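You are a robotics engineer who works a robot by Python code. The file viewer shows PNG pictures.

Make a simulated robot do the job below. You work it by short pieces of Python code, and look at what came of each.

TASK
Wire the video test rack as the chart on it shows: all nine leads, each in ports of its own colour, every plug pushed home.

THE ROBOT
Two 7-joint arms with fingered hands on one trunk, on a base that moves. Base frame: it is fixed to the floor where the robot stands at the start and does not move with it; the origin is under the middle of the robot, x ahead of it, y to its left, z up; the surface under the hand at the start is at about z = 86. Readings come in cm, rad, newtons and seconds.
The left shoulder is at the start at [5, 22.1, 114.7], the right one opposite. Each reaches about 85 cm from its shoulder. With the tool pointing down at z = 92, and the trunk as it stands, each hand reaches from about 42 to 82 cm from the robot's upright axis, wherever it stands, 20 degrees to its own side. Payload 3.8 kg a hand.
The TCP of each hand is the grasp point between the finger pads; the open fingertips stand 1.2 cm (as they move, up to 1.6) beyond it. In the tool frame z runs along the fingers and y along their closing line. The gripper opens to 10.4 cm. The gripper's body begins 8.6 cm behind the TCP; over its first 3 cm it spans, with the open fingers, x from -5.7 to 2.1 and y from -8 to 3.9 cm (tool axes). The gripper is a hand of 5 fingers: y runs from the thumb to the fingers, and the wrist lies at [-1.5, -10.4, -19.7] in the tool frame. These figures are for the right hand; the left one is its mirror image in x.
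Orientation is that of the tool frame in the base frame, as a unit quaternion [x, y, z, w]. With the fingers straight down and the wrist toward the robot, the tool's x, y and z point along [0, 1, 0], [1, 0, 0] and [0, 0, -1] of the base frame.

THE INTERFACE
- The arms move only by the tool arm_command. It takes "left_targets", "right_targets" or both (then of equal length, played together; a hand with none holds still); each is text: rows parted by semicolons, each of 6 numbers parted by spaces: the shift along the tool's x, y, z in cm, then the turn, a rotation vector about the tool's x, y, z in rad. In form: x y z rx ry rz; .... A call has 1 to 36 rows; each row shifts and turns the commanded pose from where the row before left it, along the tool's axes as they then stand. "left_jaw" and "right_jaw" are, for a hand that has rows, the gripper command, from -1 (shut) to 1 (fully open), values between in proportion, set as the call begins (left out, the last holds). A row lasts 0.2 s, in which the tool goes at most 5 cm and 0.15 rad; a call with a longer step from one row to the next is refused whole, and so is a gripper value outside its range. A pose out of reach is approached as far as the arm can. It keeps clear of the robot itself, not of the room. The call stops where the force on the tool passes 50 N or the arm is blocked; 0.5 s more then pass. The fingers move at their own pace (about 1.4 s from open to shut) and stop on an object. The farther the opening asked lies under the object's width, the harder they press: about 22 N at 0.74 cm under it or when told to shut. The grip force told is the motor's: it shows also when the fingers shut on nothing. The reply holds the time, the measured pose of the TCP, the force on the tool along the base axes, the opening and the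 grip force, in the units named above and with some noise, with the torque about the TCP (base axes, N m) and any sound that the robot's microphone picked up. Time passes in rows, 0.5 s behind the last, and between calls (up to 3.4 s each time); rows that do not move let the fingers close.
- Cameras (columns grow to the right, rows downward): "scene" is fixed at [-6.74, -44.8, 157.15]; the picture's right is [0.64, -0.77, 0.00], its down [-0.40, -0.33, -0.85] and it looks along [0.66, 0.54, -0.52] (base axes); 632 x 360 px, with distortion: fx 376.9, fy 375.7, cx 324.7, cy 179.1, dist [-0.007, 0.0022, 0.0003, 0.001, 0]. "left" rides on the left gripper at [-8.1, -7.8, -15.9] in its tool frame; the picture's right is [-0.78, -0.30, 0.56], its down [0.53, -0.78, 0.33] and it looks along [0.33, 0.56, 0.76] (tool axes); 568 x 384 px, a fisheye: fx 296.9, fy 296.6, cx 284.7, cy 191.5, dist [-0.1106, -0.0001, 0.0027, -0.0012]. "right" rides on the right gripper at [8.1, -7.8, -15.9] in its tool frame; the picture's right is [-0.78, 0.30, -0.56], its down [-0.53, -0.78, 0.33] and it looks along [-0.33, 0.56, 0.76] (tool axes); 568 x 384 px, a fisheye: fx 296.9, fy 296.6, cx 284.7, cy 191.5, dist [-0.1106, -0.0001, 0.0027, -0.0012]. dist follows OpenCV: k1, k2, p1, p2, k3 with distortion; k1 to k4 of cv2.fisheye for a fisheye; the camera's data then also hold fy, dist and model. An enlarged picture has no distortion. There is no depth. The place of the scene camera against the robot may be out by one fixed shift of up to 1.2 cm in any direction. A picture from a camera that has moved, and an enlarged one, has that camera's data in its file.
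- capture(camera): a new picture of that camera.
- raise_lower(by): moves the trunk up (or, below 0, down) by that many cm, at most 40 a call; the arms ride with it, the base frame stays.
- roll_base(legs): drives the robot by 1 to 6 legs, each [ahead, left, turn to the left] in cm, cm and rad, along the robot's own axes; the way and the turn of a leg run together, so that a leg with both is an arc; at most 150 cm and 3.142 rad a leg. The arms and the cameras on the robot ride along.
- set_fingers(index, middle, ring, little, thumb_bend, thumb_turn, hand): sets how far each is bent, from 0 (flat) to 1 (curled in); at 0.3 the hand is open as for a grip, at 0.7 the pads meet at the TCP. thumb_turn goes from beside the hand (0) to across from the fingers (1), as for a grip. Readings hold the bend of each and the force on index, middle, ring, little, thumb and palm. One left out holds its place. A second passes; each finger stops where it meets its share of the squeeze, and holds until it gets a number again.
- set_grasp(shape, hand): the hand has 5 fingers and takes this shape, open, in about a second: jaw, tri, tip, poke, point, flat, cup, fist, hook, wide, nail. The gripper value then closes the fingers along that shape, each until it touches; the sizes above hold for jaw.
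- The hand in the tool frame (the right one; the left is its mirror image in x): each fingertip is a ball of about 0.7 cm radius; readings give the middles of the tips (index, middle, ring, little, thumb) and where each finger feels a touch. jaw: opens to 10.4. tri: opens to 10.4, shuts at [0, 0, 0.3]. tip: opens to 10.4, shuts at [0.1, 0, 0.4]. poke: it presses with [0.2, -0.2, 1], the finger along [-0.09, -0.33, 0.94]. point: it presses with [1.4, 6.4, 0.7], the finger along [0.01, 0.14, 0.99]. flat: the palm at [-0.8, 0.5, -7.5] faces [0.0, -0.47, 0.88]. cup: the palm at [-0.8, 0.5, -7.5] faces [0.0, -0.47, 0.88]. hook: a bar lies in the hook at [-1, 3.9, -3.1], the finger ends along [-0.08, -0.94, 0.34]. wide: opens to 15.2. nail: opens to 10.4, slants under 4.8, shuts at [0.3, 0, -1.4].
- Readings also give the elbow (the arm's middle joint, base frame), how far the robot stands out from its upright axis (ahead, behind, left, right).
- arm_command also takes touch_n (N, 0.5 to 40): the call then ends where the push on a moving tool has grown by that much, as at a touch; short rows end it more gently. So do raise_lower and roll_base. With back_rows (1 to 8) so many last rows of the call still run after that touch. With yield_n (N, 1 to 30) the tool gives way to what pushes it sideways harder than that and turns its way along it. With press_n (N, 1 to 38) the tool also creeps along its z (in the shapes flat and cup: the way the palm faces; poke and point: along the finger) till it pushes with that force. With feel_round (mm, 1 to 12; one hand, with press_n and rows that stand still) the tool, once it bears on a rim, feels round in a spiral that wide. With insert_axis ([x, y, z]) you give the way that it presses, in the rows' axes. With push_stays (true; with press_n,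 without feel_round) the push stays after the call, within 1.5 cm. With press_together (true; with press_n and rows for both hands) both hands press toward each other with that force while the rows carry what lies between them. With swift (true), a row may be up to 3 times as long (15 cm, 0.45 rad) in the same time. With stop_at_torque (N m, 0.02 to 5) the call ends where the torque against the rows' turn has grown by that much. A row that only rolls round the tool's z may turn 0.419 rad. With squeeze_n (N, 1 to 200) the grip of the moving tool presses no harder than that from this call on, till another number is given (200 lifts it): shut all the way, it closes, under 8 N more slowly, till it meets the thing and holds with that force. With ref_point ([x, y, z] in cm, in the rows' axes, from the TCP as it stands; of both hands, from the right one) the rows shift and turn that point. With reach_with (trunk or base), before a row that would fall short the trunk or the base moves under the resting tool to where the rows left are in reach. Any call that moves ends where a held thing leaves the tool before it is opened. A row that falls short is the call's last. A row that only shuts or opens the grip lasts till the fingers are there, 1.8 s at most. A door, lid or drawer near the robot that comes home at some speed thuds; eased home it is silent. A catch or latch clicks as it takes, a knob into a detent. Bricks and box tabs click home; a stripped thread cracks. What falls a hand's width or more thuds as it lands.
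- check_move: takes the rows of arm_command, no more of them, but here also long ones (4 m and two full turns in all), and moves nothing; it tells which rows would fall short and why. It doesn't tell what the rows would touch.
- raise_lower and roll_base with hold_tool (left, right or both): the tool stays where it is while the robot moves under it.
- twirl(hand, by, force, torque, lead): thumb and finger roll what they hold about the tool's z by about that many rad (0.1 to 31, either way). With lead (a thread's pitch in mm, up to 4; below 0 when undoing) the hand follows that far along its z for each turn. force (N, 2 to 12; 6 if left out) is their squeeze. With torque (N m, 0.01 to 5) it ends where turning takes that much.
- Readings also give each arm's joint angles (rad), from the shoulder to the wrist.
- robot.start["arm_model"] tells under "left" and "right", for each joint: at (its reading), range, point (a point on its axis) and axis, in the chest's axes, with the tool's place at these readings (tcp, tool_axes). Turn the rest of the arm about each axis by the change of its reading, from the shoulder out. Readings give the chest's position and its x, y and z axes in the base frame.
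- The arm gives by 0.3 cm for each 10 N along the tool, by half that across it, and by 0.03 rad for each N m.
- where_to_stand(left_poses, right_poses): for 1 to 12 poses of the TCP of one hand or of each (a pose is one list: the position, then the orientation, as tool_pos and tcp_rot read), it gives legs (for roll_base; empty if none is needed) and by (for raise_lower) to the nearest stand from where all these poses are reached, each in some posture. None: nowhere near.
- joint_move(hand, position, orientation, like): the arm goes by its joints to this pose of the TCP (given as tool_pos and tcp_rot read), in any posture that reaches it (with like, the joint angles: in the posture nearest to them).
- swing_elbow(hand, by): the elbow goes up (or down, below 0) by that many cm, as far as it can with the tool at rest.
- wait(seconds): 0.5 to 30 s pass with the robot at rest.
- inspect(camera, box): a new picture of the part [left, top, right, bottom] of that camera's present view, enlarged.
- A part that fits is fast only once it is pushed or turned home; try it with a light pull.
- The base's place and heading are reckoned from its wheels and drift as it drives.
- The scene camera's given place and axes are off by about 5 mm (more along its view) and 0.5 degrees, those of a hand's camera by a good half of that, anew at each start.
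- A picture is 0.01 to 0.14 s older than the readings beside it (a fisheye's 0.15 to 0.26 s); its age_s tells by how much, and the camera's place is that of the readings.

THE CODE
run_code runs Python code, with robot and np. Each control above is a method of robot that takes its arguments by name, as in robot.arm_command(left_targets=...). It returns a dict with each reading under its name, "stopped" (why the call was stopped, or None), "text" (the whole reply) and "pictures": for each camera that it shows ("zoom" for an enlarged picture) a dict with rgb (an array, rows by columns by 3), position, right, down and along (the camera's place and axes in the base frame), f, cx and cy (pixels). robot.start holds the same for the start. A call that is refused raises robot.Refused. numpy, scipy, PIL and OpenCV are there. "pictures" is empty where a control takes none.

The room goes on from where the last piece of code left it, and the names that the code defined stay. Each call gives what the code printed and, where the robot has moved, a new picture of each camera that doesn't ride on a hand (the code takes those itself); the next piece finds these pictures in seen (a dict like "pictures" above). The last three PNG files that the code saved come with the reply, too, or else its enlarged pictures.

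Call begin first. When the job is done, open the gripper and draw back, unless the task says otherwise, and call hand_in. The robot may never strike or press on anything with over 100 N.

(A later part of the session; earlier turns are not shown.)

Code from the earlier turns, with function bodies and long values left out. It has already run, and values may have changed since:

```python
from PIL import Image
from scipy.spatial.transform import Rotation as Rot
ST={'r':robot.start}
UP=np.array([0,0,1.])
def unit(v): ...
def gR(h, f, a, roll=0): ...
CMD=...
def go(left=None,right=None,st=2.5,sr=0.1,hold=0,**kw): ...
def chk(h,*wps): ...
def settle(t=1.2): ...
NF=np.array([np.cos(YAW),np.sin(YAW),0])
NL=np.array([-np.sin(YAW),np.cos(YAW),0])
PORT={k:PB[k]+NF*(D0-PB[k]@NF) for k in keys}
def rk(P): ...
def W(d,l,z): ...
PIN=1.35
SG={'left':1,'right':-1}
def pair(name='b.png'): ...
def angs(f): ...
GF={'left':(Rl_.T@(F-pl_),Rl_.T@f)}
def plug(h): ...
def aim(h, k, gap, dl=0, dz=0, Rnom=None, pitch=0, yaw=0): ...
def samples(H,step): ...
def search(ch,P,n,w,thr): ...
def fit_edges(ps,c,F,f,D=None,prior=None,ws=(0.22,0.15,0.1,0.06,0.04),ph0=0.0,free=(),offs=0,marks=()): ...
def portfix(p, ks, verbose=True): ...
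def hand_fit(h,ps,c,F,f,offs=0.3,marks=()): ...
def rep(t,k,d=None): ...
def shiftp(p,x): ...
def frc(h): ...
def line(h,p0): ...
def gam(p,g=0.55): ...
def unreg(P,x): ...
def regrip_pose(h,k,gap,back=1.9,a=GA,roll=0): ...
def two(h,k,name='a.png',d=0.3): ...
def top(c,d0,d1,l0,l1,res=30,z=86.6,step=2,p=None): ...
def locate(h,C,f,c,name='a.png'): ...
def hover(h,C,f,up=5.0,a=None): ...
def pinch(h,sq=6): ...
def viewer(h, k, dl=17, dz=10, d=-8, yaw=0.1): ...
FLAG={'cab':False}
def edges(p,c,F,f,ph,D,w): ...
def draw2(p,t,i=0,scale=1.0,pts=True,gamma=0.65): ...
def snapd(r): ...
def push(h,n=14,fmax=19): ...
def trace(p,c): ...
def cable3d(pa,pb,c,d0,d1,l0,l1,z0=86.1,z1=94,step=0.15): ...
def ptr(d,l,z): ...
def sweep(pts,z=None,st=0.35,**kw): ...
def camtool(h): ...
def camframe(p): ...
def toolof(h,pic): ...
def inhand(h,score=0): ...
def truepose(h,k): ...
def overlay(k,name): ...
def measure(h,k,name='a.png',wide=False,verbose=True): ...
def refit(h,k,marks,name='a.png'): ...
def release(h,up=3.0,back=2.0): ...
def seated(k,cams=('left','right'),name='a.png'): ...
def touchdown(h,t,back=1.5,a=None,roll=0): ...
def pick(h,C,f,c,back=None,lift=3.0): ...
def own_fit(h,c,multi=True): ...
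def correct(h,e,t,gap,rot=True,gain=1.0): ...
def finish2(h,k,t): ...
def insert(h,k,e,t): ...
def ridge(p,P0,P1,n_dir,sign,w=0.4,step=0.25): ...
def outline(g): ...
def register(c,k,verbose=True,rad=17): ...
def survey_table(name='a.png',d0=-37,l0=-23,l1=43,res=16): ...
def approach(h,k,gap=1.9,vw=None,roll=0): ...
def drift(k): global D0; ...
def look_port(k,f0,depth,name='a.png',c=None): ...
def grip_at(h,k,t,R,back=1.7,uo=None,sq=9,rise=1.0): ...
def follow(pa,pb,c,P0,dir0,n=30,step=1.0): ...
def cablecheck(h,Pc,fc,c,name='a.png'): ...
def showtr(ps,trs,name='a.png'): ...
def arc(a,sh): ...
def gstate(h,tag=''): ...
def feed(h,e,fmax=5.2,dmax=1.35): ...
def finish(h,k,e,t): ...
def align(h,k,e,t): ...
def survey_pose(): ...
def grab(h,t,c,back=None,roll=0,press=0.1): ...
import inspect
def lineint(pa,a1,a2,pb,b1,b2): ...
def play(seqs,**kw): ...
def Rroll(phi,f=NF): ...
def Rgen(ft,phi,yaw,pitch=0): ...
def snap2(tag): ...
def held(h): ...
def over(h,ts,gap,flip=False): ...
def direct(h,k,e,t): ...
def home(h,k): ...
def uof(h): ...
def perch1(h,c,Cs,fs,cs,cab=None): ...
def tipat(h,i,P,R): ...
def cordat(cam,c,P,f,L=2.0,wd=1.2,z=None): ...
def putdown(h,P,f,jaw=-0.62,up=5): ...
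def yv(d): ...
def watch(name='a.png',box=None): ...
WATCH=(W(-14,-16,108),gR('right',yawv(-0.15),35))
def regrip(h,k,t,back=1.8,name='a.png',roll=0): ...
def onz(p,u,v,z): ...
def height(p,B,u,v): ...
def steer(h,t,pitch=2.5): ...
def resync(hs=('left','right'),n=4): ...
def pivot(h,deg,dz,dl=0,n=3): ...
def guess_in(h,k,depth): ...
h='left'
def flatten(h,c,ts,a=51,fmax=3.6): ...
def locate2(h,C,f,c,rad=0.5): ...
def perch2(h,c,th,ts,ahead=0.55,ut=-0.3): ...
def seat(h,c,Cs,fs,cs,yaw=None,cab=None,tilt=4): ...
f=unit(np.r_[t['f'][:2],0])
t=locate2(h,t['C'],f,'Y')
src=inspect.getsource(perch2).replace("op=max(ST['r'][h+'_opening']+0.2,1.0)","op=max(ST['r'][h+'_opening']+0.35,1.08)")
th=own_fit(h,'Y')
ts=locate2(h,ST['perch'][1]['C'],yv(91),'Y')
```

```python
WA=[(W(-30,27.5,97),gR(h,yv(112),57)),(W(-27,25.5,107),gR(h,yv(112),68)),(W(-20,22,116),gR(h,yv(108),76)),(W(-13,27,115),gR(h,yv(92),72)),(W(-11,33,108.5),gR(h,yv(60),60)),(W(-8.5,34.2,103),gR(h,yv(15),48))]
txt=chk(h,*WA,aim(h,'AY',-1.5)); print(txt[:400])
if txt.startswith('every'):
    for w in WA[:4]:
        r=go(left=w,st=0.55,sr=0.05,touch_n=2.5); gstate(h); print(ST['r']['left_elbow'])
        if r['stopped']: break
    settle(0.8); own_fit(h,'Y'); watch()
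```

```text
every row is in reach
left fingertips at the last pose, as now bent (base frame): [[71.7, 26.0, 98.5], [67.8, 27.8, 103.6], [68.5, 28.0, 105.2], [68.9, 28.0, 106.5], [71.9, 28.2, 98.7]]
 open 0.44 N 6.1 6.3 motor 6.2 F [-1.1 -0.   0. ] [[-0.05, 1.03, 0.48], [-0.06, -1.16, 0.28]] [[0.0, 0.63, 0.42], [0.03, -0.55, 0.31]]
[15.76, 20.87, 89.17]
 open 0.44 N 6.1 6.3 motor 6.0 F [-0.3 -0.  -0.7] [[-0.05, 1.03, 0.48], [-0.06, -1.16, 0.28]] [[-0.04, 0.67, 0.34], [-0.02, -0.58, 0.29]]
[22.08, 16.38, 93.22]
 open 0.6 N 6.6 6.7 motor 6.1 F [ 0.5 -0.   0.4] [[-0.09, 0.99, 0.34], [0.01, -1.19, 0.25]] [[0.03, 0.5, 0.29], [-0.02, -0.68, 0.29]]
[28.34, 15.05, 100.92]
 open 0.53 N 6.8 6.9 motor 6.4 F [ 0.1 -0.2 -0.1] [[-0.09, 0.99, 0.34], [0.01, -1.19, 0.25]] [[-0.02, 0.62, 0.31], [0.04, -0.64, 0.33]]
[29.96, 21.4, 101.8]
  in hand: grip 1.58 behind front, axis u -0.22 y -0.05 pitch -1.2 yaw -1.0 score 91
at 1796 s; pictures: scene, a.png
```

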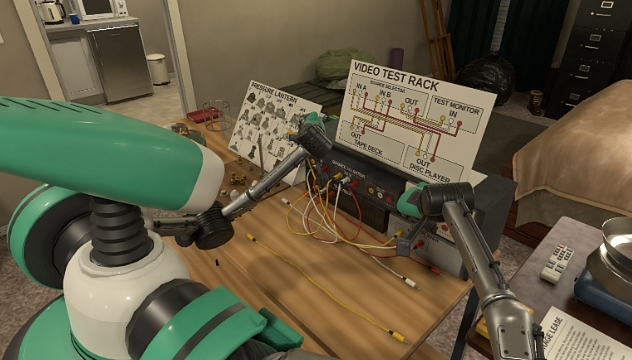

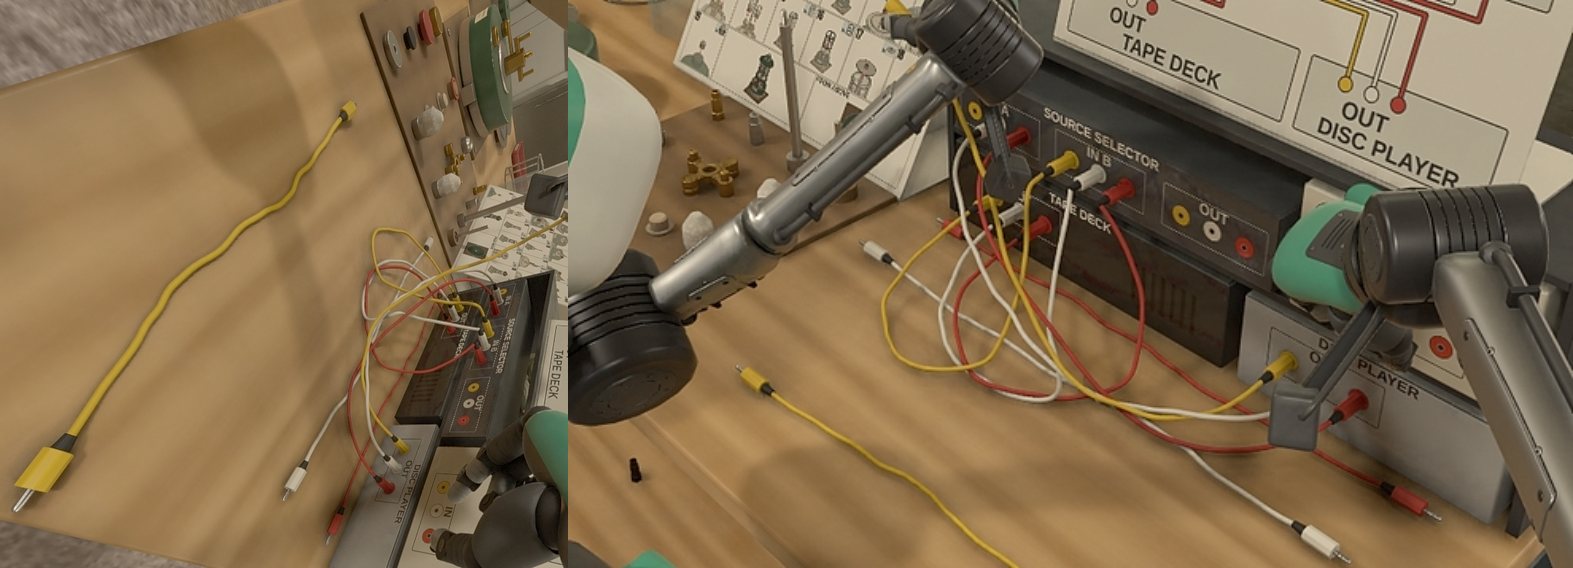

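```python
for w in WA[4:]:
    r=go(left=w,st=0.55,sr=0.05,touch_n=2.5); gstate(h); print(ST['r']['left_elbow'])
    if r['stopped']: break
if not r['stopped']:
    settle(0.8); own_fit(h,'Y')
    k='AY'; vw=viewer(h,k,dl=17,dz=9); print(chk('right',vw)[:30],chk(h,aim(h,k,1.9),aim(h,k,-1.8))[:30])
    go(right=vw,st=2)
    r=go(left=aim(h,k,2.3),st=0.4,sr=0.04,touch_n=2.5); settle(0.9); gstate(h); own_fit(h,'Y'); e,t=measure(h,k,wide=True); pair('b.png'); print(ST['r']['left_joint angles'],ST['r']['left_elbow'])
```

```text
open 0.53 N 6.8 6.8 motor 6.3 F [ 0.  -0.2  0.5] [[-0.09, 0.99, 0.34], [0.01, -1.19, 0.25]] [[-0.01, 0.65, 0.35], [-0.07, -0.54, 0.35]]
[24.05, 30.31, 95.39]
 open 0.52 N 6.8 6.8 motor 5.9 F [0.6 0.4 0.1] [[-0.09, 0.99, 0.34], [0.01, -1.19, 0.25]] [[0.05, 0.52, 0.4], [-0.04, -0.64, 0.33]]
[23.07, 35.15, 97.15]
  in hand: grip 1.44 behind front, axis u -0.10 y -0.05 pitch 1.6 yaw -0.3 score 135
every row is in reach
right fi every row is in reach
left fin
 open 0.61 N 4.1 3.7 motor 2.8 F [-0.1 -0.2 -0.3] [[-0.06, 1.19, 0.61], [-0.02, -1.03, 0.28]] [[-0.03, 0.74, 0.28], [0.1, -0.51, 0.18]]
  in hand: grip 1.45 behind front, axis u -0.04 y 0.04 pitch 4.1 yaw -3.9 score 89
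  reg left [] ABBBTTTT shift [-0.11, 0.04, 0.02] res [0.004, 0.007, 0.008]
  reg right ['AY'] AAAABBBBTTT shift [0.08, 0.07, -0.06] res [0.006, 0.011, 0.014]
tip-port (d,l,z) [-2.37, 0.348, 0.198] yaw,pitch [3.7 6.6] score 222 offs [0.01 0.   0.02]
  in hand: grip 1.64 behind front, axis u -0.02 y 0.10 pitch 8.9 yaw -3.9 score 0
[1.0, 0.438, -0.054, 1.19, 1.166, -1.51, -1.873] [26.81, 34.31, 100.97]
at 1815 s; pictures: scene, a.png, b.png
```

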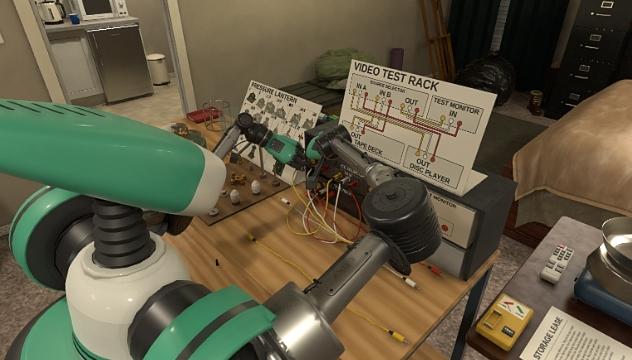

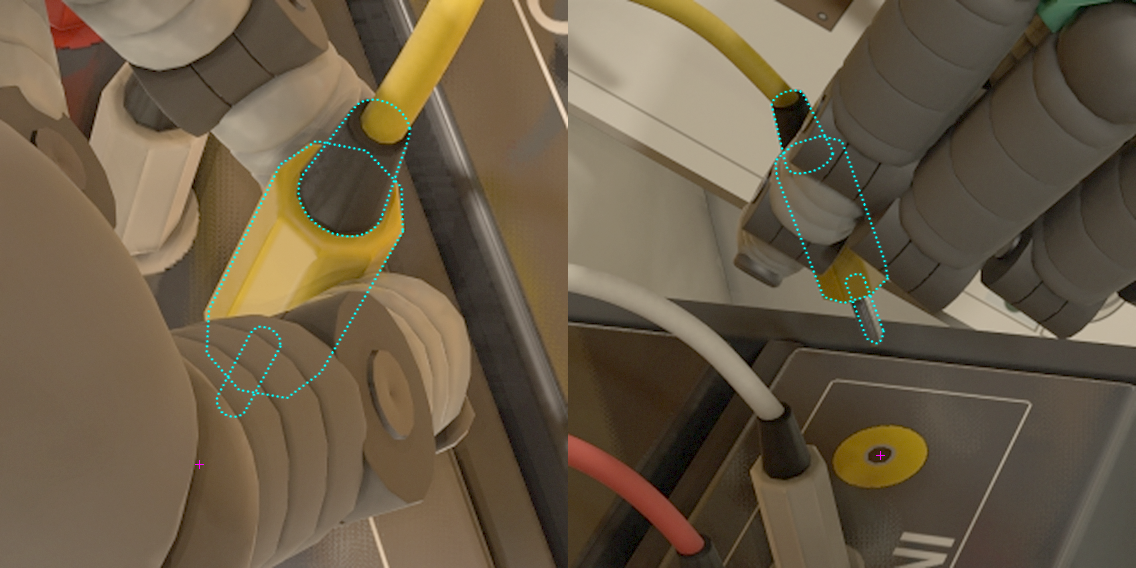

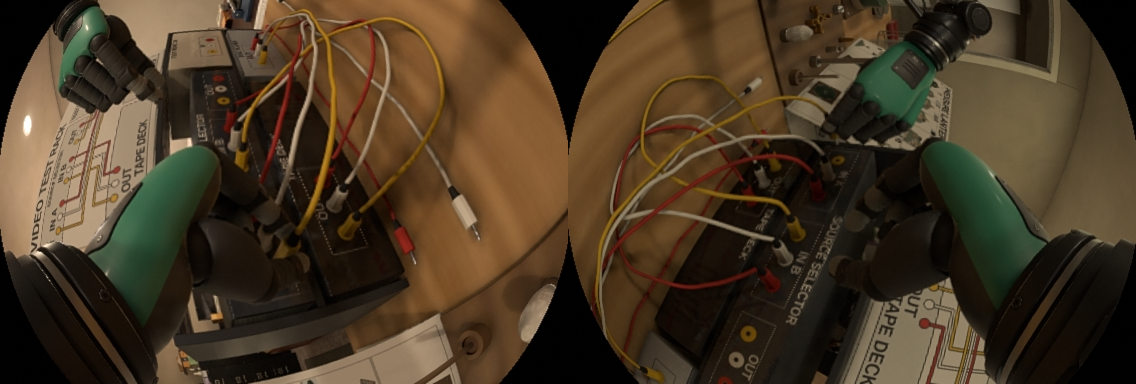

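```python
correct(h,e,t,0.55); e,t=measure(h,k,verbose=False); gstate(h)
for i in range(3):
    if t['score']<120 or np.hypot(e[1],e[2])>0.6: break
    if np.hypot(e[1],e[2])<0.14 and abs(angs(t['f'])).max()<4.5: break
    correct(h,e,t,0.32,abs(angs(t['f'])).max()>4.5,0.75); e,t=measure(h,k,verbose=False)
if t['score']>=120 and np.hypot(e[1],e[2])<0.16:
    go(left=(None,None),left_jaw=-1,squeeze_n=7,hold=1)
    print(finish(h,k,e,t))
```

```text
tip-port (d,l,z) [-0.658, -0.265, 0.125] yaw,pitch [-2.6  1.6] score 94 offs [-0.  0.  0.]
  in hand: grip 1.49 behind front, axis u 0.06 y 0.20 pitch 10.5 yaw -1.4 score 0
 open 0.54 N 3.0 2.8 motor 3.6 F [ 0.1 -0.2  0. ] [[-0.08, 1.1, 0.37], [-0.02, -1.03, 0.28]] [[0.04, 0.59, 0.06], [0.15, -0.55, 0.16]]
at 1824 s; pictures: scene, a.png
```

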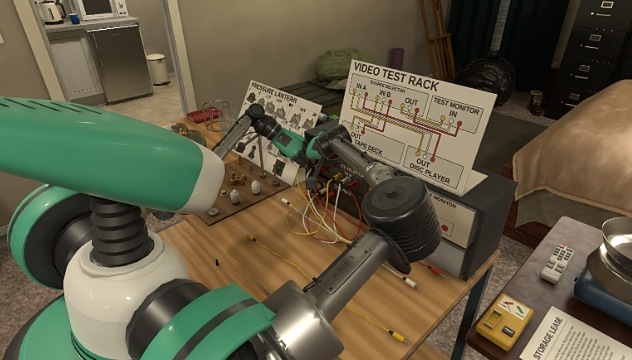

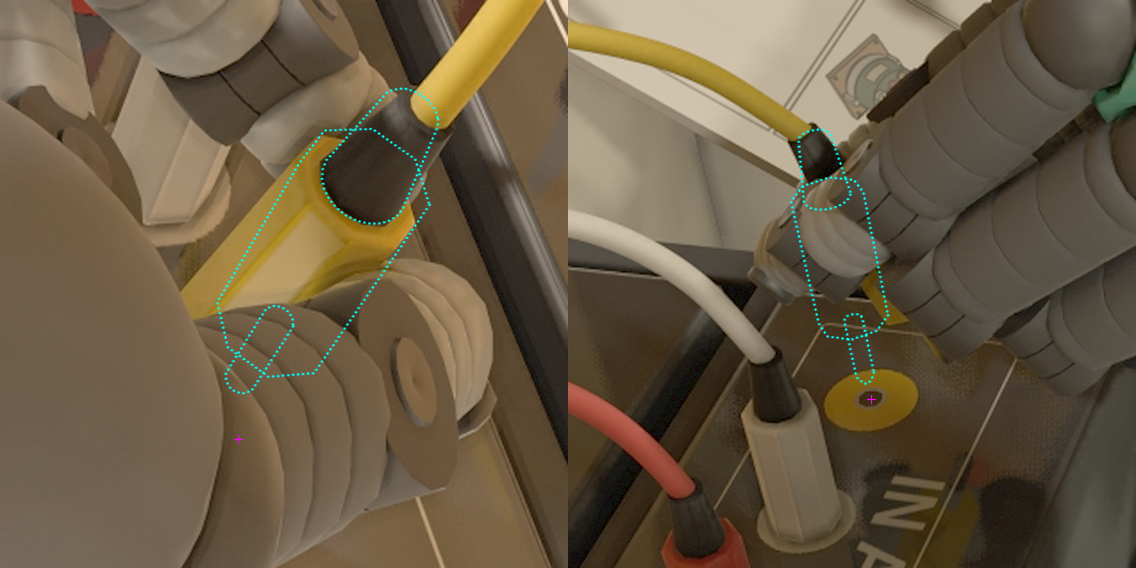

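```python
def remeasure(h,k,pits=(0,8,16,24,32),yaws=(0,-8),name='a.png'):
    ps,t0,xo=ST['m']; p,R=ST['true']; u0=R@np.array([SG[h]*0.707,0,-0.707]); G=t0['F']-t0['f']*1.6; best=None
    for pt in pits:
        for yw in yaws:
            g=unit(t0['f']+u0*np.tan(np.radians(pt))+R[:,1]*np.tan(np.radians(yw)))
            t=fit_edges(ps,k[1],G+g*1.6,g,offs=2.0,ws=(0.25,0.15,0.08,0.04))
            if best is None or t['score']>best['score']: best=t
    t=best; e=rep(t,k); GF[h]=(R.T@(t['F']-p),R.T@t['f']); inhand(h); ST['m']=(ps,t,xo); overlay(k,name); return e,t
e,t=remeasure(h,k)
```

```text
tip-port (d,l,z) [-0.905, 0.017, 1.207] yaw,pitch [ 0.4 16.4] score 207 offs [-0.01 -0.   -0.02]
  in hand: grip 1.27 behind front, axis u 0.49 y 0.06 pitch 25.3 yaw -4.1 score 0
at 1824 s; pictures: a.png
```

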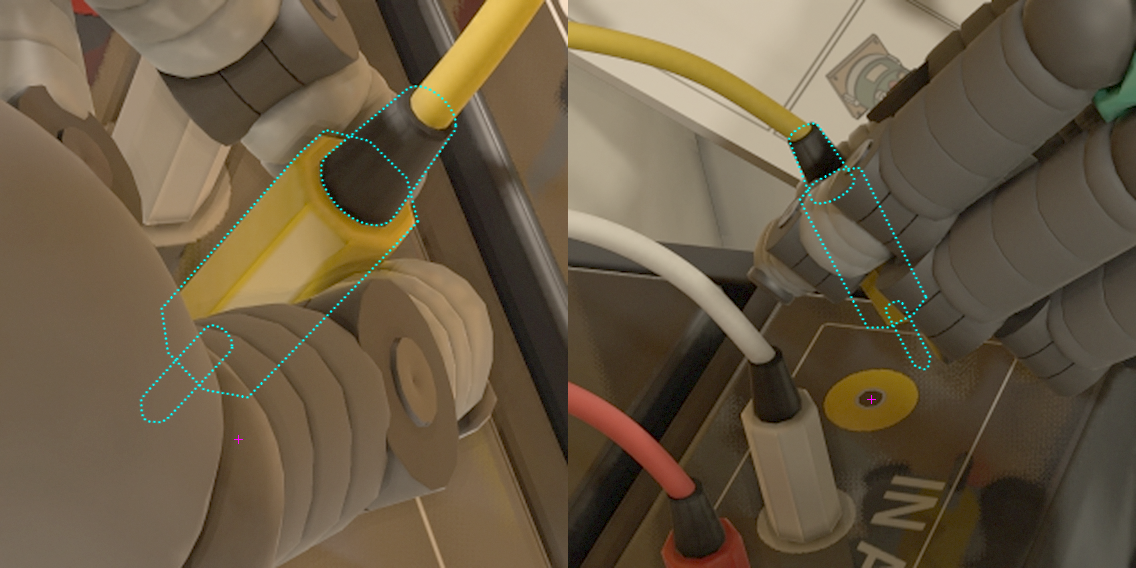

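```python
wb=[(W(-8,34,101.5),gR(h,yv(8),36)),(W(-16,33,101),gR(h,yv(45),36)),(W(-23,32,96),gR(h,yv(85),38)),(W(-23.5,32,90),gR(h,yv(94),42))]
print(chk(h,*wb)[:30])
go(left=wb[0],st=0.8,sr=0.06); gstate(h)
go(left=wb[1],right=WATCH,st=1.3,sr=0.08); gstate(h)
for w in wb[2:]: go(left=w,st=0.9,sr=0.08); gstate(h)
settle(0.8); pair('b.png'); own_fit(h,'Y'); Image.fromarray(ST['own']).save('a.png')
```

```text
every row is in reach
left fin
 open 0.43 N 4.4 4.2 motor 5.8 F [-0.3  0.4  1.3] [[-0.12, 0.69, 0.4], [-0.09, -0.77, 0.25]] [[-0.23, 0.66, -0.43], [0.03, -0.48, -0.45]]
 open 0.3 N 5.1 4.9 motor 6.7 F [ 0.1 -0.6  0.1] [[-0.12, 0.69, 0.4], [-0.08, -0.75, 0.31]] [[-0.08, 0.58, -0.6], [0.07, -0.51, -0.62]]
 open 0.3 N 5.0 4.9 motor 5.5 F [-0.5 -0.2  0.7] [[-0.12, 0.69, 0.4], [-0.08, -0.75, 0.31]] [[-0.13, 0.55, -0.52], [0.04, -0.51, -0.44]]
 open 0.46 N 4.4 4.7 motor 6.2 F [0.3 0.  0.3] [[-0.12, 0.69, 0.4], [-0.03, -0.61, 0.24]] [[-0.06, 0.59, -0.49], [-0.02, -0.4, -0.56]]
  in hand: grip 0.64 behind front, axis u 1.27 y 0.02 pitch 33.1 yaw -0.1 score 144
at 1837 s; pictures: scene, b.png, a.png
```

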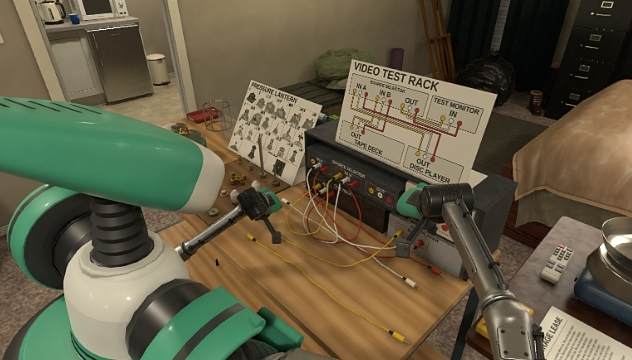

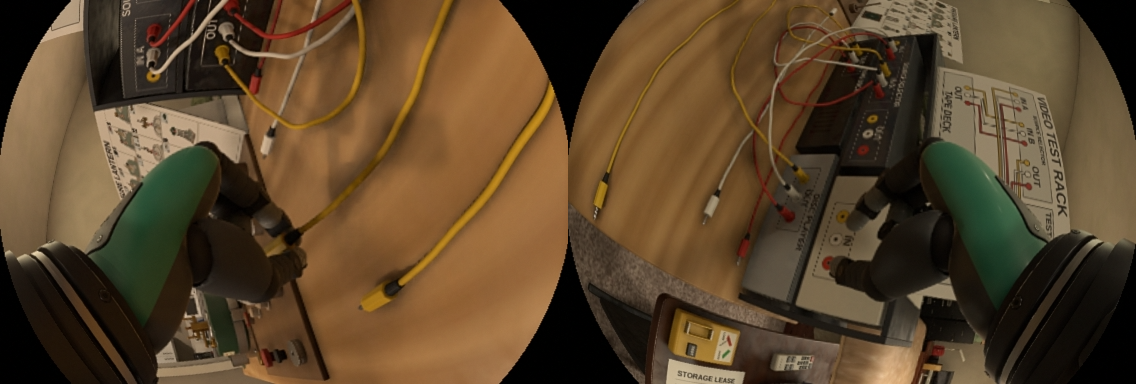

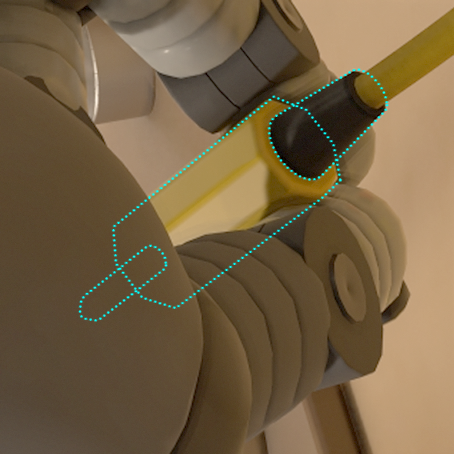

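```python
go(left=(W(-23.5,32.3,88.8),gR(h,yv(94),45)),st=0.45,sr=0.04)
r=go(left=(CMD[h][0]-UP*1.5,None),st=0.15,touch_n=1.5); gstate(h)
go(left=(CMD[h][0]+UP*0.1,None),left_jaw=-0.56,squeeze_n=200,hold=5); go(left=(CMD[h][0]+UP*4.5+NL*0.5,None),st=0.6); settle()
Image.fromarray(top(h,-33,-15,24,42,res=28)).save('b.png')
t=locate2(h,W(-23.3,33,86.6),yv(88),'Y'); Image.fromarray(ST['loc_'+h]).save('a.png')
```

```text
open 0.43 N 4.3 4.3 motor 5.8 F [ 0.1  0.3 -0.2] [[-0.12, 0.69, 0.4], [-0.04, -0.68, 0.12]] [[-0.18, 0.62, -0.55], [0.01, -0.39, -0.44]]
left plug at [-24.    32.89  86.55] yaw 91.9 score 188
at 1846 s; pictures: scene, b.png, a.png
```

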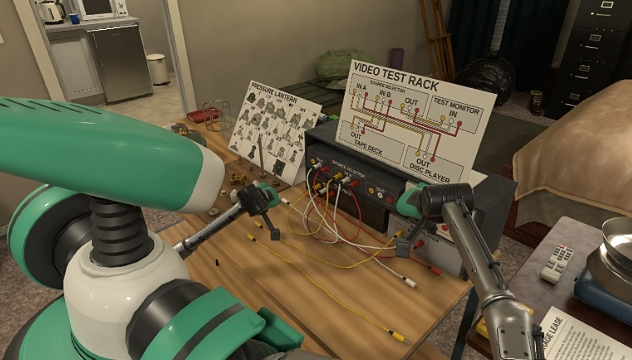

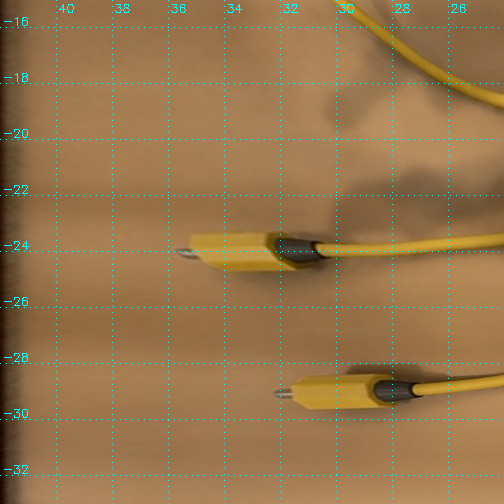

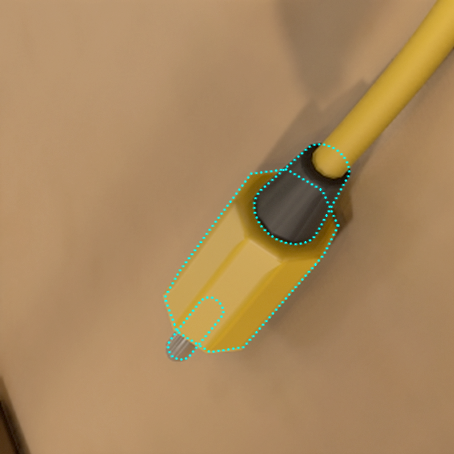

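```python
def perch2(h,c,th,ts,ahead=0.55,ut=None):
    ut=ut or {'left':-0.42,'right':-0.38}[h]
    p,R=CMD[h]; fs=unit(np.r_[ts['f'][:2],0])*np.sign(ts['f']@th['f']); d=ts['C']+fs*ahead-th['C']
    lat=d-fs*(d@fs); lat[2]=0; ax=fs*(d@fs)*(abs(d@fs)>0.15)
    go(**{h:(p+lat+ax+UP*(d[2]+1.16+0.35),R)},st=0.2,hold=1)
    for i in range(10):
        r=go(**{h:(CMD[h][0]-UP*0.11,None)},st=0.08,hold=2); F=frc(h)
        if F[2]>1.0: break
    gstate(h,'rest z %.2f'%CMD[h][0][2])
    if F[2]<=1.0: print('no touch'); return False
    u,s=uof(h); op=max(ST['r'][h+'_opening']+0.35,1.12); dz=ut-u-F[2]*0.05
    go(**{h:(None,None),h+'_jaw':op/5.2-1},squeeze_n=200,hold=2); gstate(h,'loose %.2f'%op)
    go(**{h:(CMD[h][0]-UP*dz,None)},st=0.08,hold=1); gstate(h,' down %.2f'%dz); settle(0.6)
    GF[h]=(GF[h][0]+np.array([SG[h]*0.707,0,-0.707])*(ut-u),GF[h][1]); t=own_fit(h,c); im=ST['own']; u,s=uof(h)
    if t['score']<60 or abs(u-ut)>0.35: Image.fromarray(im).save('a.png'); print('look'); return False
    if abs(u-ut)>0.1: go(**{h:(CMD[h][0]+UP*(u-ut)*0.7,None)},st=0.06,hold=1)
    pinch(h,6); go(**{h:(CMD[h][0]+UP*2.5,None)},st=0.4); settle(0.8); gstate(h,'lifted'); own_fit(h,c)
    Image.fromarray(np.hstack([im,ST['own']])).save('a.png'); return True
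go(left=(None,None),left_jaw=-0.62,hold=2)
grab(h,t,'Y',back=1.7)
if ST['r'][h+'_finger forces'][0]>1.2: print(seat(h,'Y',W(-29.05,29.3,86.55),yv(91),'Y',yaw=96))
```

```text
STOPPED: stopped in row 9 (left hand): the force on the tool changed by as much as was asked; the commanded po
left down: z 87.04 off [-0.18  0.08] [-0.2 -0.6  0.6]
pressed open 1.71 N 2.7 0.0 motor 0.2 F [-0.1 -0.6  2.7] [[-0.01, 1.74, 0.35], [-0.05, -1.64, 0.32]] [[-0.3, 1.9, 1.3], None]
left pinch open 0.39 ff 11.3 6.4 F [1.6 0.1 5. ] z 87.1 [[-0.15, 1.12, 0.47], [0.01, -1.13, 0.25]] [[-0.17, 0.99, 0.95], [-0.07, -0.64, 0.42]]
lifted open 0.59 N 3.8 4.0 motor 3.0 F [ 0.1 -0.3 -0.4] [[-0.09, 0.96, 0.51], [-0.16, -1.23, 0.24]] [[-0.19, 0.45, 0.47], [-0.1, -0.72, 0.36]]
  in hand: grip 1.43 behind front, axis u -0.64 y -0.07 pitch 2.2 yaw -0.7 score 145
 open 0.59 N 3.9 3.9 motor 3.4 F [ 0.3  0.  -0.2] [[-0.09, 0.96, 0.51], [-0.16, -1.23, 0.24]] [[-0.04, 0.52, 0.47], [-0.16, -0.78, 0.33]]
  in hand: grip 1.48 behind front, axis u -0.67 y -0.07 pitch 2.5 yaw -1.6 score 138
left plug at [-29.02  29.37  86.55] yaw 91.8 score 168
rel [-0.11 -0.1   2.77]
rest z 88.17 open 0.57 N 7.3 7.5 motor 6.6 F [0.4 0.4 3.2] [[-0.09, 0.96, 0.51], [0.03, -1.25, 0.28]] [[-0.03, 0.48, 0.49], [-0.03, -0.7, 0.38]]
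loose 1.12 open 1.28 N 0.2 0.2 motor 0.0 F [0.2 0.1 1.1] [[-0.08, 1.33, 0.29], [0.02, -1.47, 0.35]] [None, None]
 down 0.09 open 1.28 N 0.3 0.3 motor 0.0 F [0.  0.7 0.6] [[-0.08, 1.33, 0.29], [0.02, -1.47, 0.35]] [None, None]
  in hand: grip 1.23 behind front, axis u -0.32 y -0.03 pitch -0.6 yaw 2.7 score 131
left pinch open 0.78 ff 5.3 5.3 F [-0.1  0.1  0.1] z 88.23 [[-0.1, 1.09, 0.4], [-0.02, -1.13, 0.3]] [[-0.14, 0.7, 0.33], [-0.03, -0.62, 0.28]]
lifted open 0.74 N 5.3 5.3 motor 6.1 F [-0.1 -0.1  0.1] [[-0.1, 1.09, 0.4], [-0.02, -1.13, 0.3]] [[-0.15, 0.73, 0.4], [-0.01, -0.63, 0.29]]
  in hand: grip 1.39 behind front, axis u -0.39 y -0.01 pitch -0.6 yaw -2.0 score 94
True
at 1878 s; pictures: scene, b.png, a.png
```

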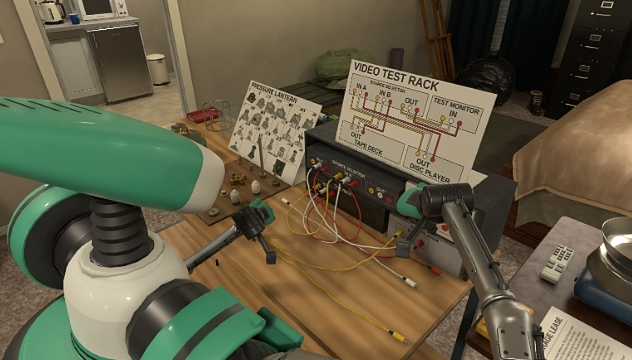

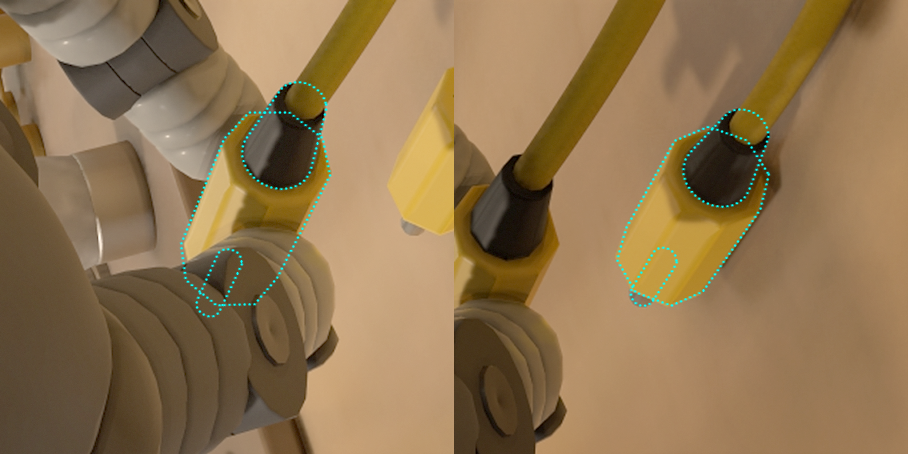

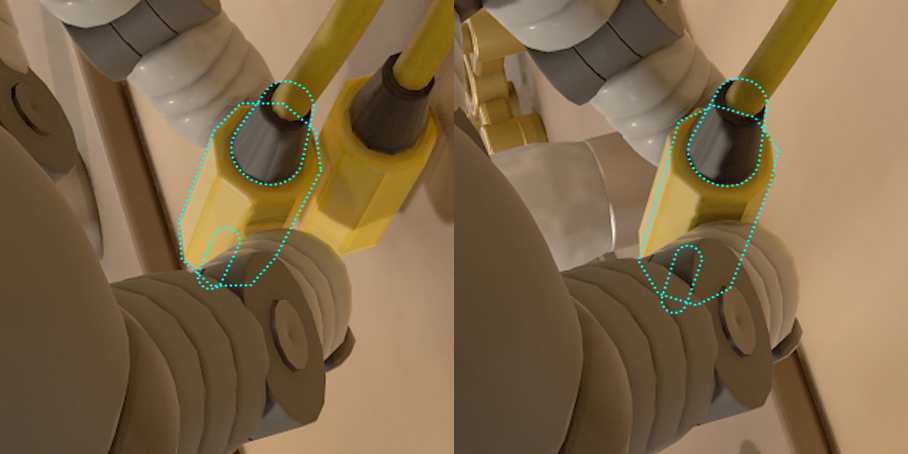

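```python
k='AY'; vw=viewer(h,k,dl=17,dz=9); okc=True
print(chk(h,*WA,aim(h,'AY',-1.5))[:30])
for i,w in enumerate(WA):
    r=go(left=w,st=0.7,sr=0.06); gstate(h)
    if i==3: settle(0.6); own_fit(h,'Y'); watch('b.png')
    if min(r[h+'_finger forces'][0],r[h+'_finger forces'][4])<2: okc=False; break
if okc:
    go(right=vw,st=2.5); own_fit(h,'Y')
    r=go(left=aim(h,k,1.6),st=0.5,sr=0.05,touch_n=2.5); settle(0.8); gstate(h); e,t=measure(h,k,wide=True)
    if t['score']<180: e,t=remeasure(h,k,pits=(-8,0,8,16))
    if t['score']>180 and uof(h)[0]<0.0:
        go(left=(None,None),left_jaw=-1,squeeze_n=7,hold=1)
        a=align(h,k,e,t)
        if a:
            ok=feed(h,a[0]); e,t=measure(h,k,verbose=False)
```

```text
every row is in reach
left fin
 open 0.77 N 5.3 5.4 motor 6.2 F [ 0.2 -0.1  0. ] [[-0.1, 1.09, 0.4], [-0.02, -1.13, 0.3]] [[-0.12, 0.68, 0.43], [-0.08, -0.55, 0.29]]
 open 0.69 N 5.3 5.3 motor 5.8 F [-0.2 -1.   0.6] [[-0.1, 1.09, 0.4], [-0.02, -1.13, 0.3]] [[-0.11, 0.64, 0.42], [0.03, -0.61, 0.41]]
 open 0.69 N 5.2 5.3 motor 5.9 F [-1.4 -0.   0.7] [[-0.1, 1.09, 0.4], [-0.02, -1.13, 0.3]] [[-0.05, 0.56, 0.41], [-0.03, -0.57, 0.29]]
 open 0.69 N 5.2 5.3 motor 6.0 F [ 0.3 -0.4 -0.8] [[-0.1, 1.09, 0.4], [-0.02, -1.13, 0.3]] [[-0.09, 0.64, 0.36], [-0.04, -0.59, 0.32]]
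  in hand: grip 1.39 behind front, axis u -0.41 y -0.01 pitch 2.0 yaw 0.7 score 103
 open 0.84 N 5.8 5.8 motor 5.9 F [-0.7  0.6 -0.1] [[-0.1, 1.09, 0.4], [-0.01, -1.11, 0.29]] [[-0.08, 0.66, 0.4], [-0.01, -0.66, 0.27]]
 open 0.85 N 5.9 5.8 motor 6.0 F [-0.3  0.6  0. ] [[-0.1, 1.09, 0.4], [-0.01, -1.11, 0.29]] [[-0.14, 0.69, 0.49], [-0.08, -0.57, 0.25]]
  in hand: grip 1.20 behind front, axis u -0.33 y -0.01 pitch 6.1 yaw -1.4 score 147
 open 0.85 N 5.8 5.6 motor 5.4 F [-0.2 -0.  -0. ] [[-0.1, 1.09, 0.4], [-0.01, -1.11, 0.29]] [[-0.11, 0.74, 0.37], [-0.04, -0.61, 0.37]]
  reg left [] AABBBBTTTT shift [-0.07, 0.15, 0.05] res [0.002, 0.007, 0.009]
  reg right ['AY'] AAAABBBBTTT shift [-0.14, 0.11, -0.13] res [0.007, 0.011, 0.014]
tip-port (d,l,z) [-1.193, 0.182, -0.001] yaw,pitch [1.7 1. ] score 286 offs [ 0.   -0.    0.01]
  in hand: grip 1.47 behind front, axis u -0.49 y 0.10 pitch 7.1 yaw -2.9 score 0
tip-port (d,l,z) [-0.802, -0.078, 0.042] yaw,pitch [1.5 2. ] score 276 offs [ 0.01 -0.    0.01]
  in hand: grip 1.44 behind front, axis u -0.51 y 0.10 pitch 8.1 yaw -2.8 score 0
tip-port (d,l,z) [-0.286, 0.111, 0.065] yaw,pitch [2.5 2.2] score 279 offs [ 0.   -0.    0.01]
  in hand: grip 1.45 behind front, axis u -0.55 y 0.10 pitch 8.3 yaw -3.7 score 0
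  cmd depth 0.01 F [-0.5 -0.6  0.1] (6.3, 5.9) 0.89 
  cmd depth 0.31 F [-1.5 -1.1 -0.2] (6.5, 6.1) 0.89 
  cmd depth 0.48 F [-3.2 -0.3 -0.2] (6.4, 5.9) 0.98 
  cmd depth 0.65 F [-3.7 -0.4 -0.1] (6.6, 6.0) 0.99 
  cmd depth 0.82 F [-5.6 -0.3  0.2] (6.9, 6.4) 0.99 
tip-port (d,l,z) [0.412, -0.025, 0.023] yaw,pitch [1.5 4.6] score 271 offs [-0.  0.  0.]
  in hand: grip 1.31 behind front, axis u -0.55 y 0.08 pitch 10.8 yaw -2.8 score 0
at 1916 s; pictures: scene, b.png, a.png
```

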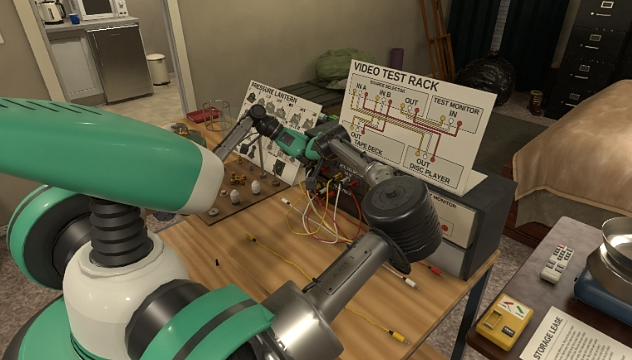

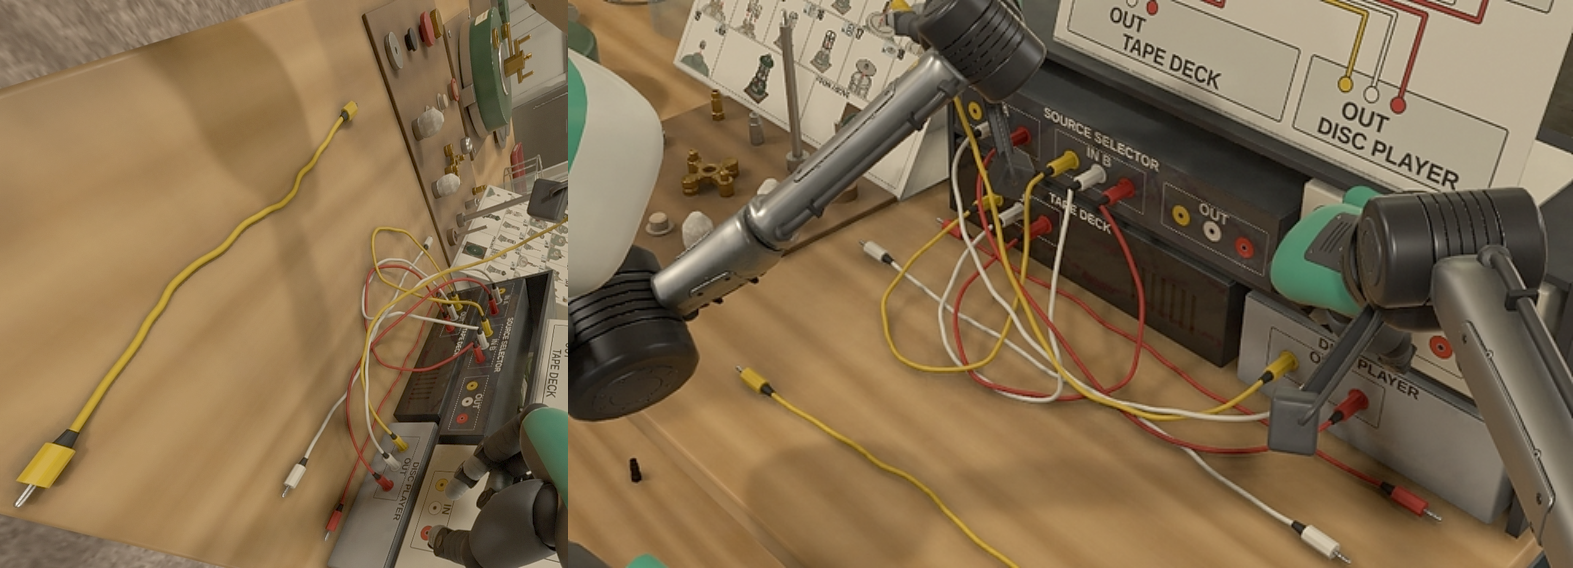

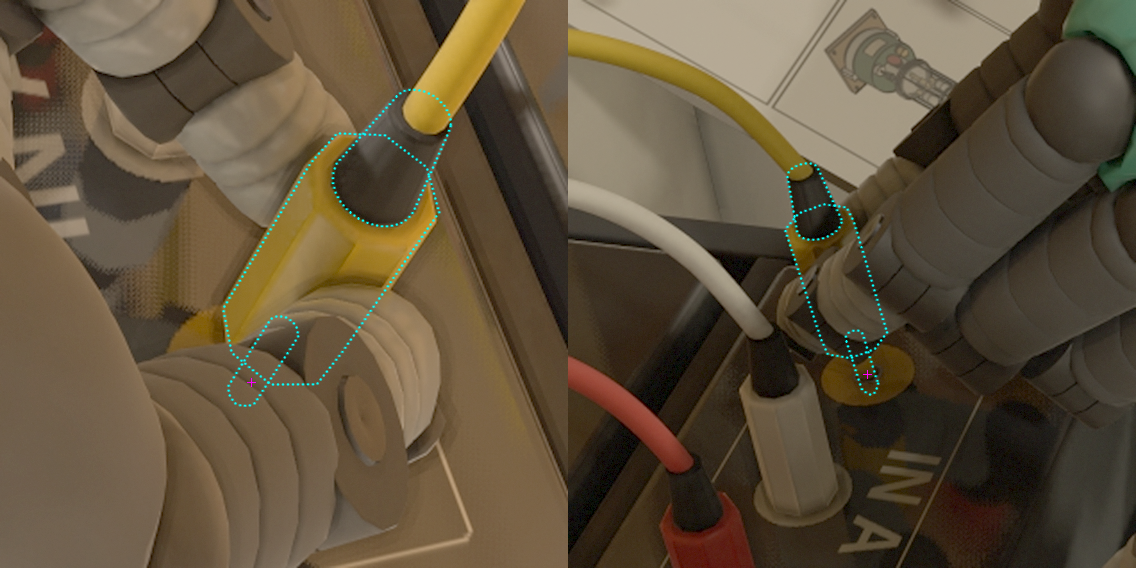

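```python
go(left=(None,None),left_jaw=-1,squeeze_n=9,hold=1)
pivot(h,5,0.14,dl=0.04,n=2)
guess_in(h,k,0.45); e,t=measure(h,k,verbose=False,wide=True)
if t['score']>180 and np.hypot(e[1],e[2])<0.15 and abs(angs(t['f'])).max()<5:
    ok=feed(h,e,fmax=5.8,dmax=1.25); e,t=measure(h,k,verbose=False)
```

```text
open 0.96 N 8.2 7.7 motor 9.2 F [-2.5 -0.5  0.3] [[-0.2, 1.0, 0.35], [-0.08, -1.23, 0.36]] [[-0.21, 0.63, 0.39], [-0.2, -0.7, 0.44]]
 open 0.95 N 8.3 7.5 motor 8.5 F [-2.1 -0.6 -0.2] [[-0.2, 1.0, 0.35], [-0.08, -1.23, 0.36]] [[-0.19, 0.66, 0.39], [-0.24, -0.72, 0.38]]
tip-port (d,l,z) [0.462, 0.172, -0.066] yaw,pitch [4.7 0.7] score 128 offs [-0. -0. -0.]
  in hand: grip 1.26 behind front, axis u -0.52 y 0.11 pitch 2.0 yaw -6.1 score 0
at 1920 s; pictures: scene, a.png
```

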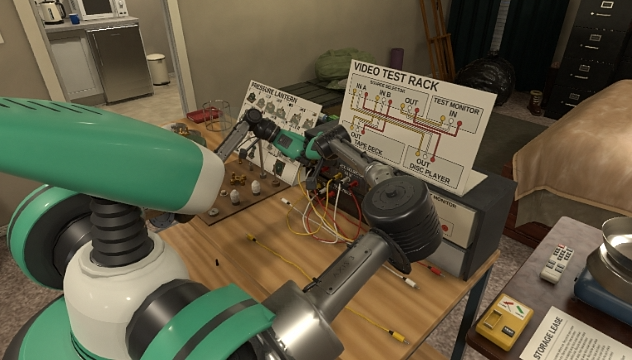

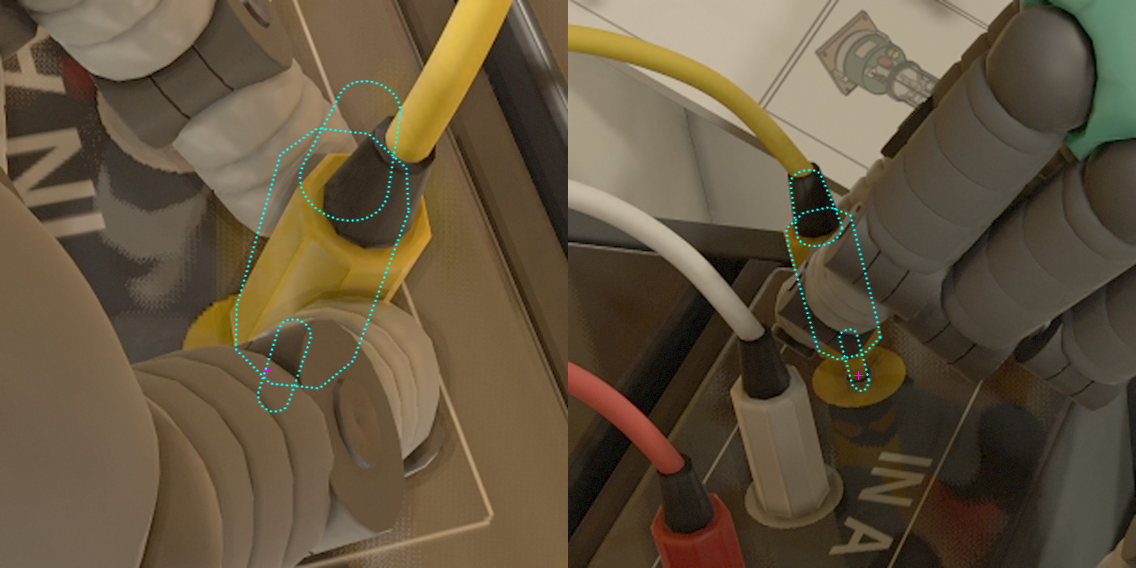

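```python
def refit_in(h,k,depth=0.45,name='a.png'):
    ps,t0,xo=ST['m']; p,R=ST['true']; best=None
    for pt in (-3,2,6,10):
        for yw in (-7,-2,3):
            g=unit(NF+UP*np.tan(np.radians(pt))+NL*np.tan(np.radians(yw)))
            t=fit_edges(ps,k[1],PORT[k]+g*(depth-PIN),g,offs=2.0,ws=(0.18,0.12,0.07,0.04))
            if best is None or t['score']>best['score']: best=t
    t=best; e=rep(t,k); GF[h]=(R.T@(t['F']-p),R.T@t['f']); inhand(h); ST['m']=(ps,t,xo); overlay(k,name); return e,t
e,t=refit_in(h,k)
```

```text
tip-port (d,l,z) [0.536, -0.02, 0.07] yaw,pitch [-1.7  4.9] score 286 offs [0. 0. 0.]
  in hand: grip 1.34 behind front, axis u -0.58 y 0.01 pitch 6.1 yaw 0.4 score 0
at 1920 s; pictures: a.png
```

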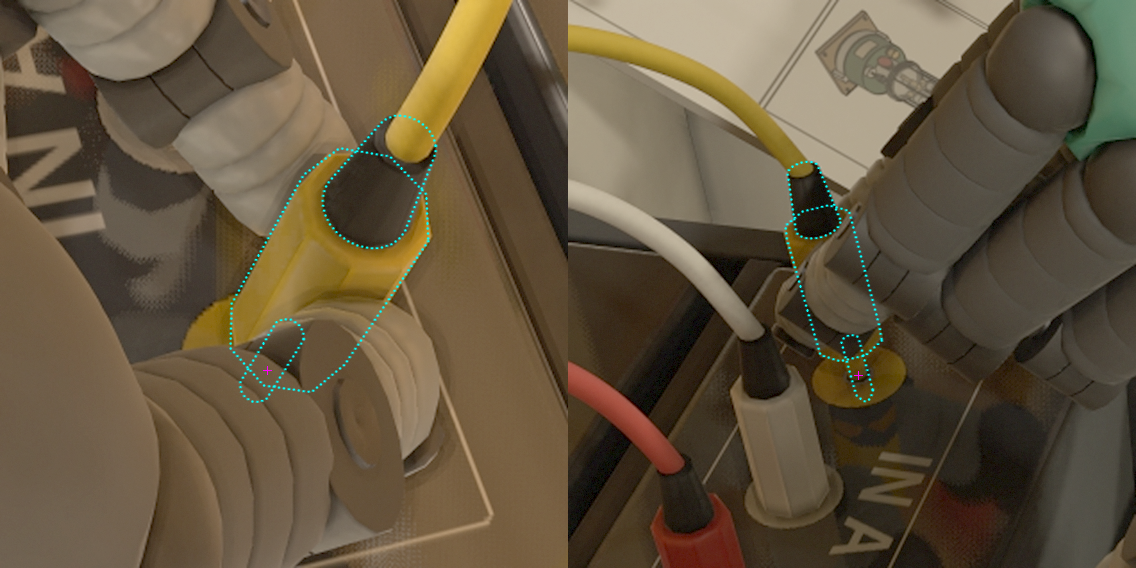

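```python
for i in range(5):
    F=frc(h); go(left=(CMD[h][0]+NF*0.12+UP*(0.07 if i<2 else 0)+NL*F[1]*0.02,None),st=0.07,hold=2); gstate(h)
    if frc(h)[0]<-6.2: break
settle(0.6); e,t=measure(h,k,verbose=False)
if t['score']<180: e,t=refit_in(h,k,0.7)
```

```text
open 0.95 N 8.4 7.9 motor 8.8 F [-3.8 -0.6 -0.6] [[-0.2, 1.0, 0.35], [-0.08, -1.23, 0.36]] [[-0.21, 0.57, 0.37], [-0.18, -0.69, 0.4]]
 open 0.95 N 9.0 8.3 motor 9.4 F [-4.1 -0.7 -0.6] [[-0.2, 1.0, 0.35], [-0.2, -1.26, 0.34]] [[-0.25, 0.68, 0.4], [-0.21, -0.6, 0.42]]
 open 0.95 N 9.0 8.5 motor 8.6 F [-4.8 -0.4 -0.5] [[-0.2, 1.0, 0.35], [-0.2, -1.26, 0.34]] [[-0.2, 0.69, 0.44], [-0.36, -0.58, 0.34]]
 open 0.96 N 9.0 8.3 motor 9.5 F [-6.  -0.6 -0.2] [[-0.2, 1.0, 0.35], [-0.2, -1.26, 0.34]] [[-0.16, 0.65, 0.41], [-0.32, -0.58, 0.46]]
 open 0.96 N 9.3 8.3 motor 9.0 F [-7.  -0.4 -0.3] [[-0.2, 1.0, 0.35], [-0.2, -1.26, 0.34]] [[-0.13, 0.6, 0.34], [-0.26, -0.57, 0.41]]
tip-port (d,l,z) [0.782, 0.053, 0.036] yaw,pitch [0.  1.6] score 271 offs [0.   0.   0.01]
  in hand: grip 1.23 behind front, axis u -0.61 y 0.01 pitch 3.1 yaw -1.4 score 0
at 1925 s; pictures: scene, a.png
```

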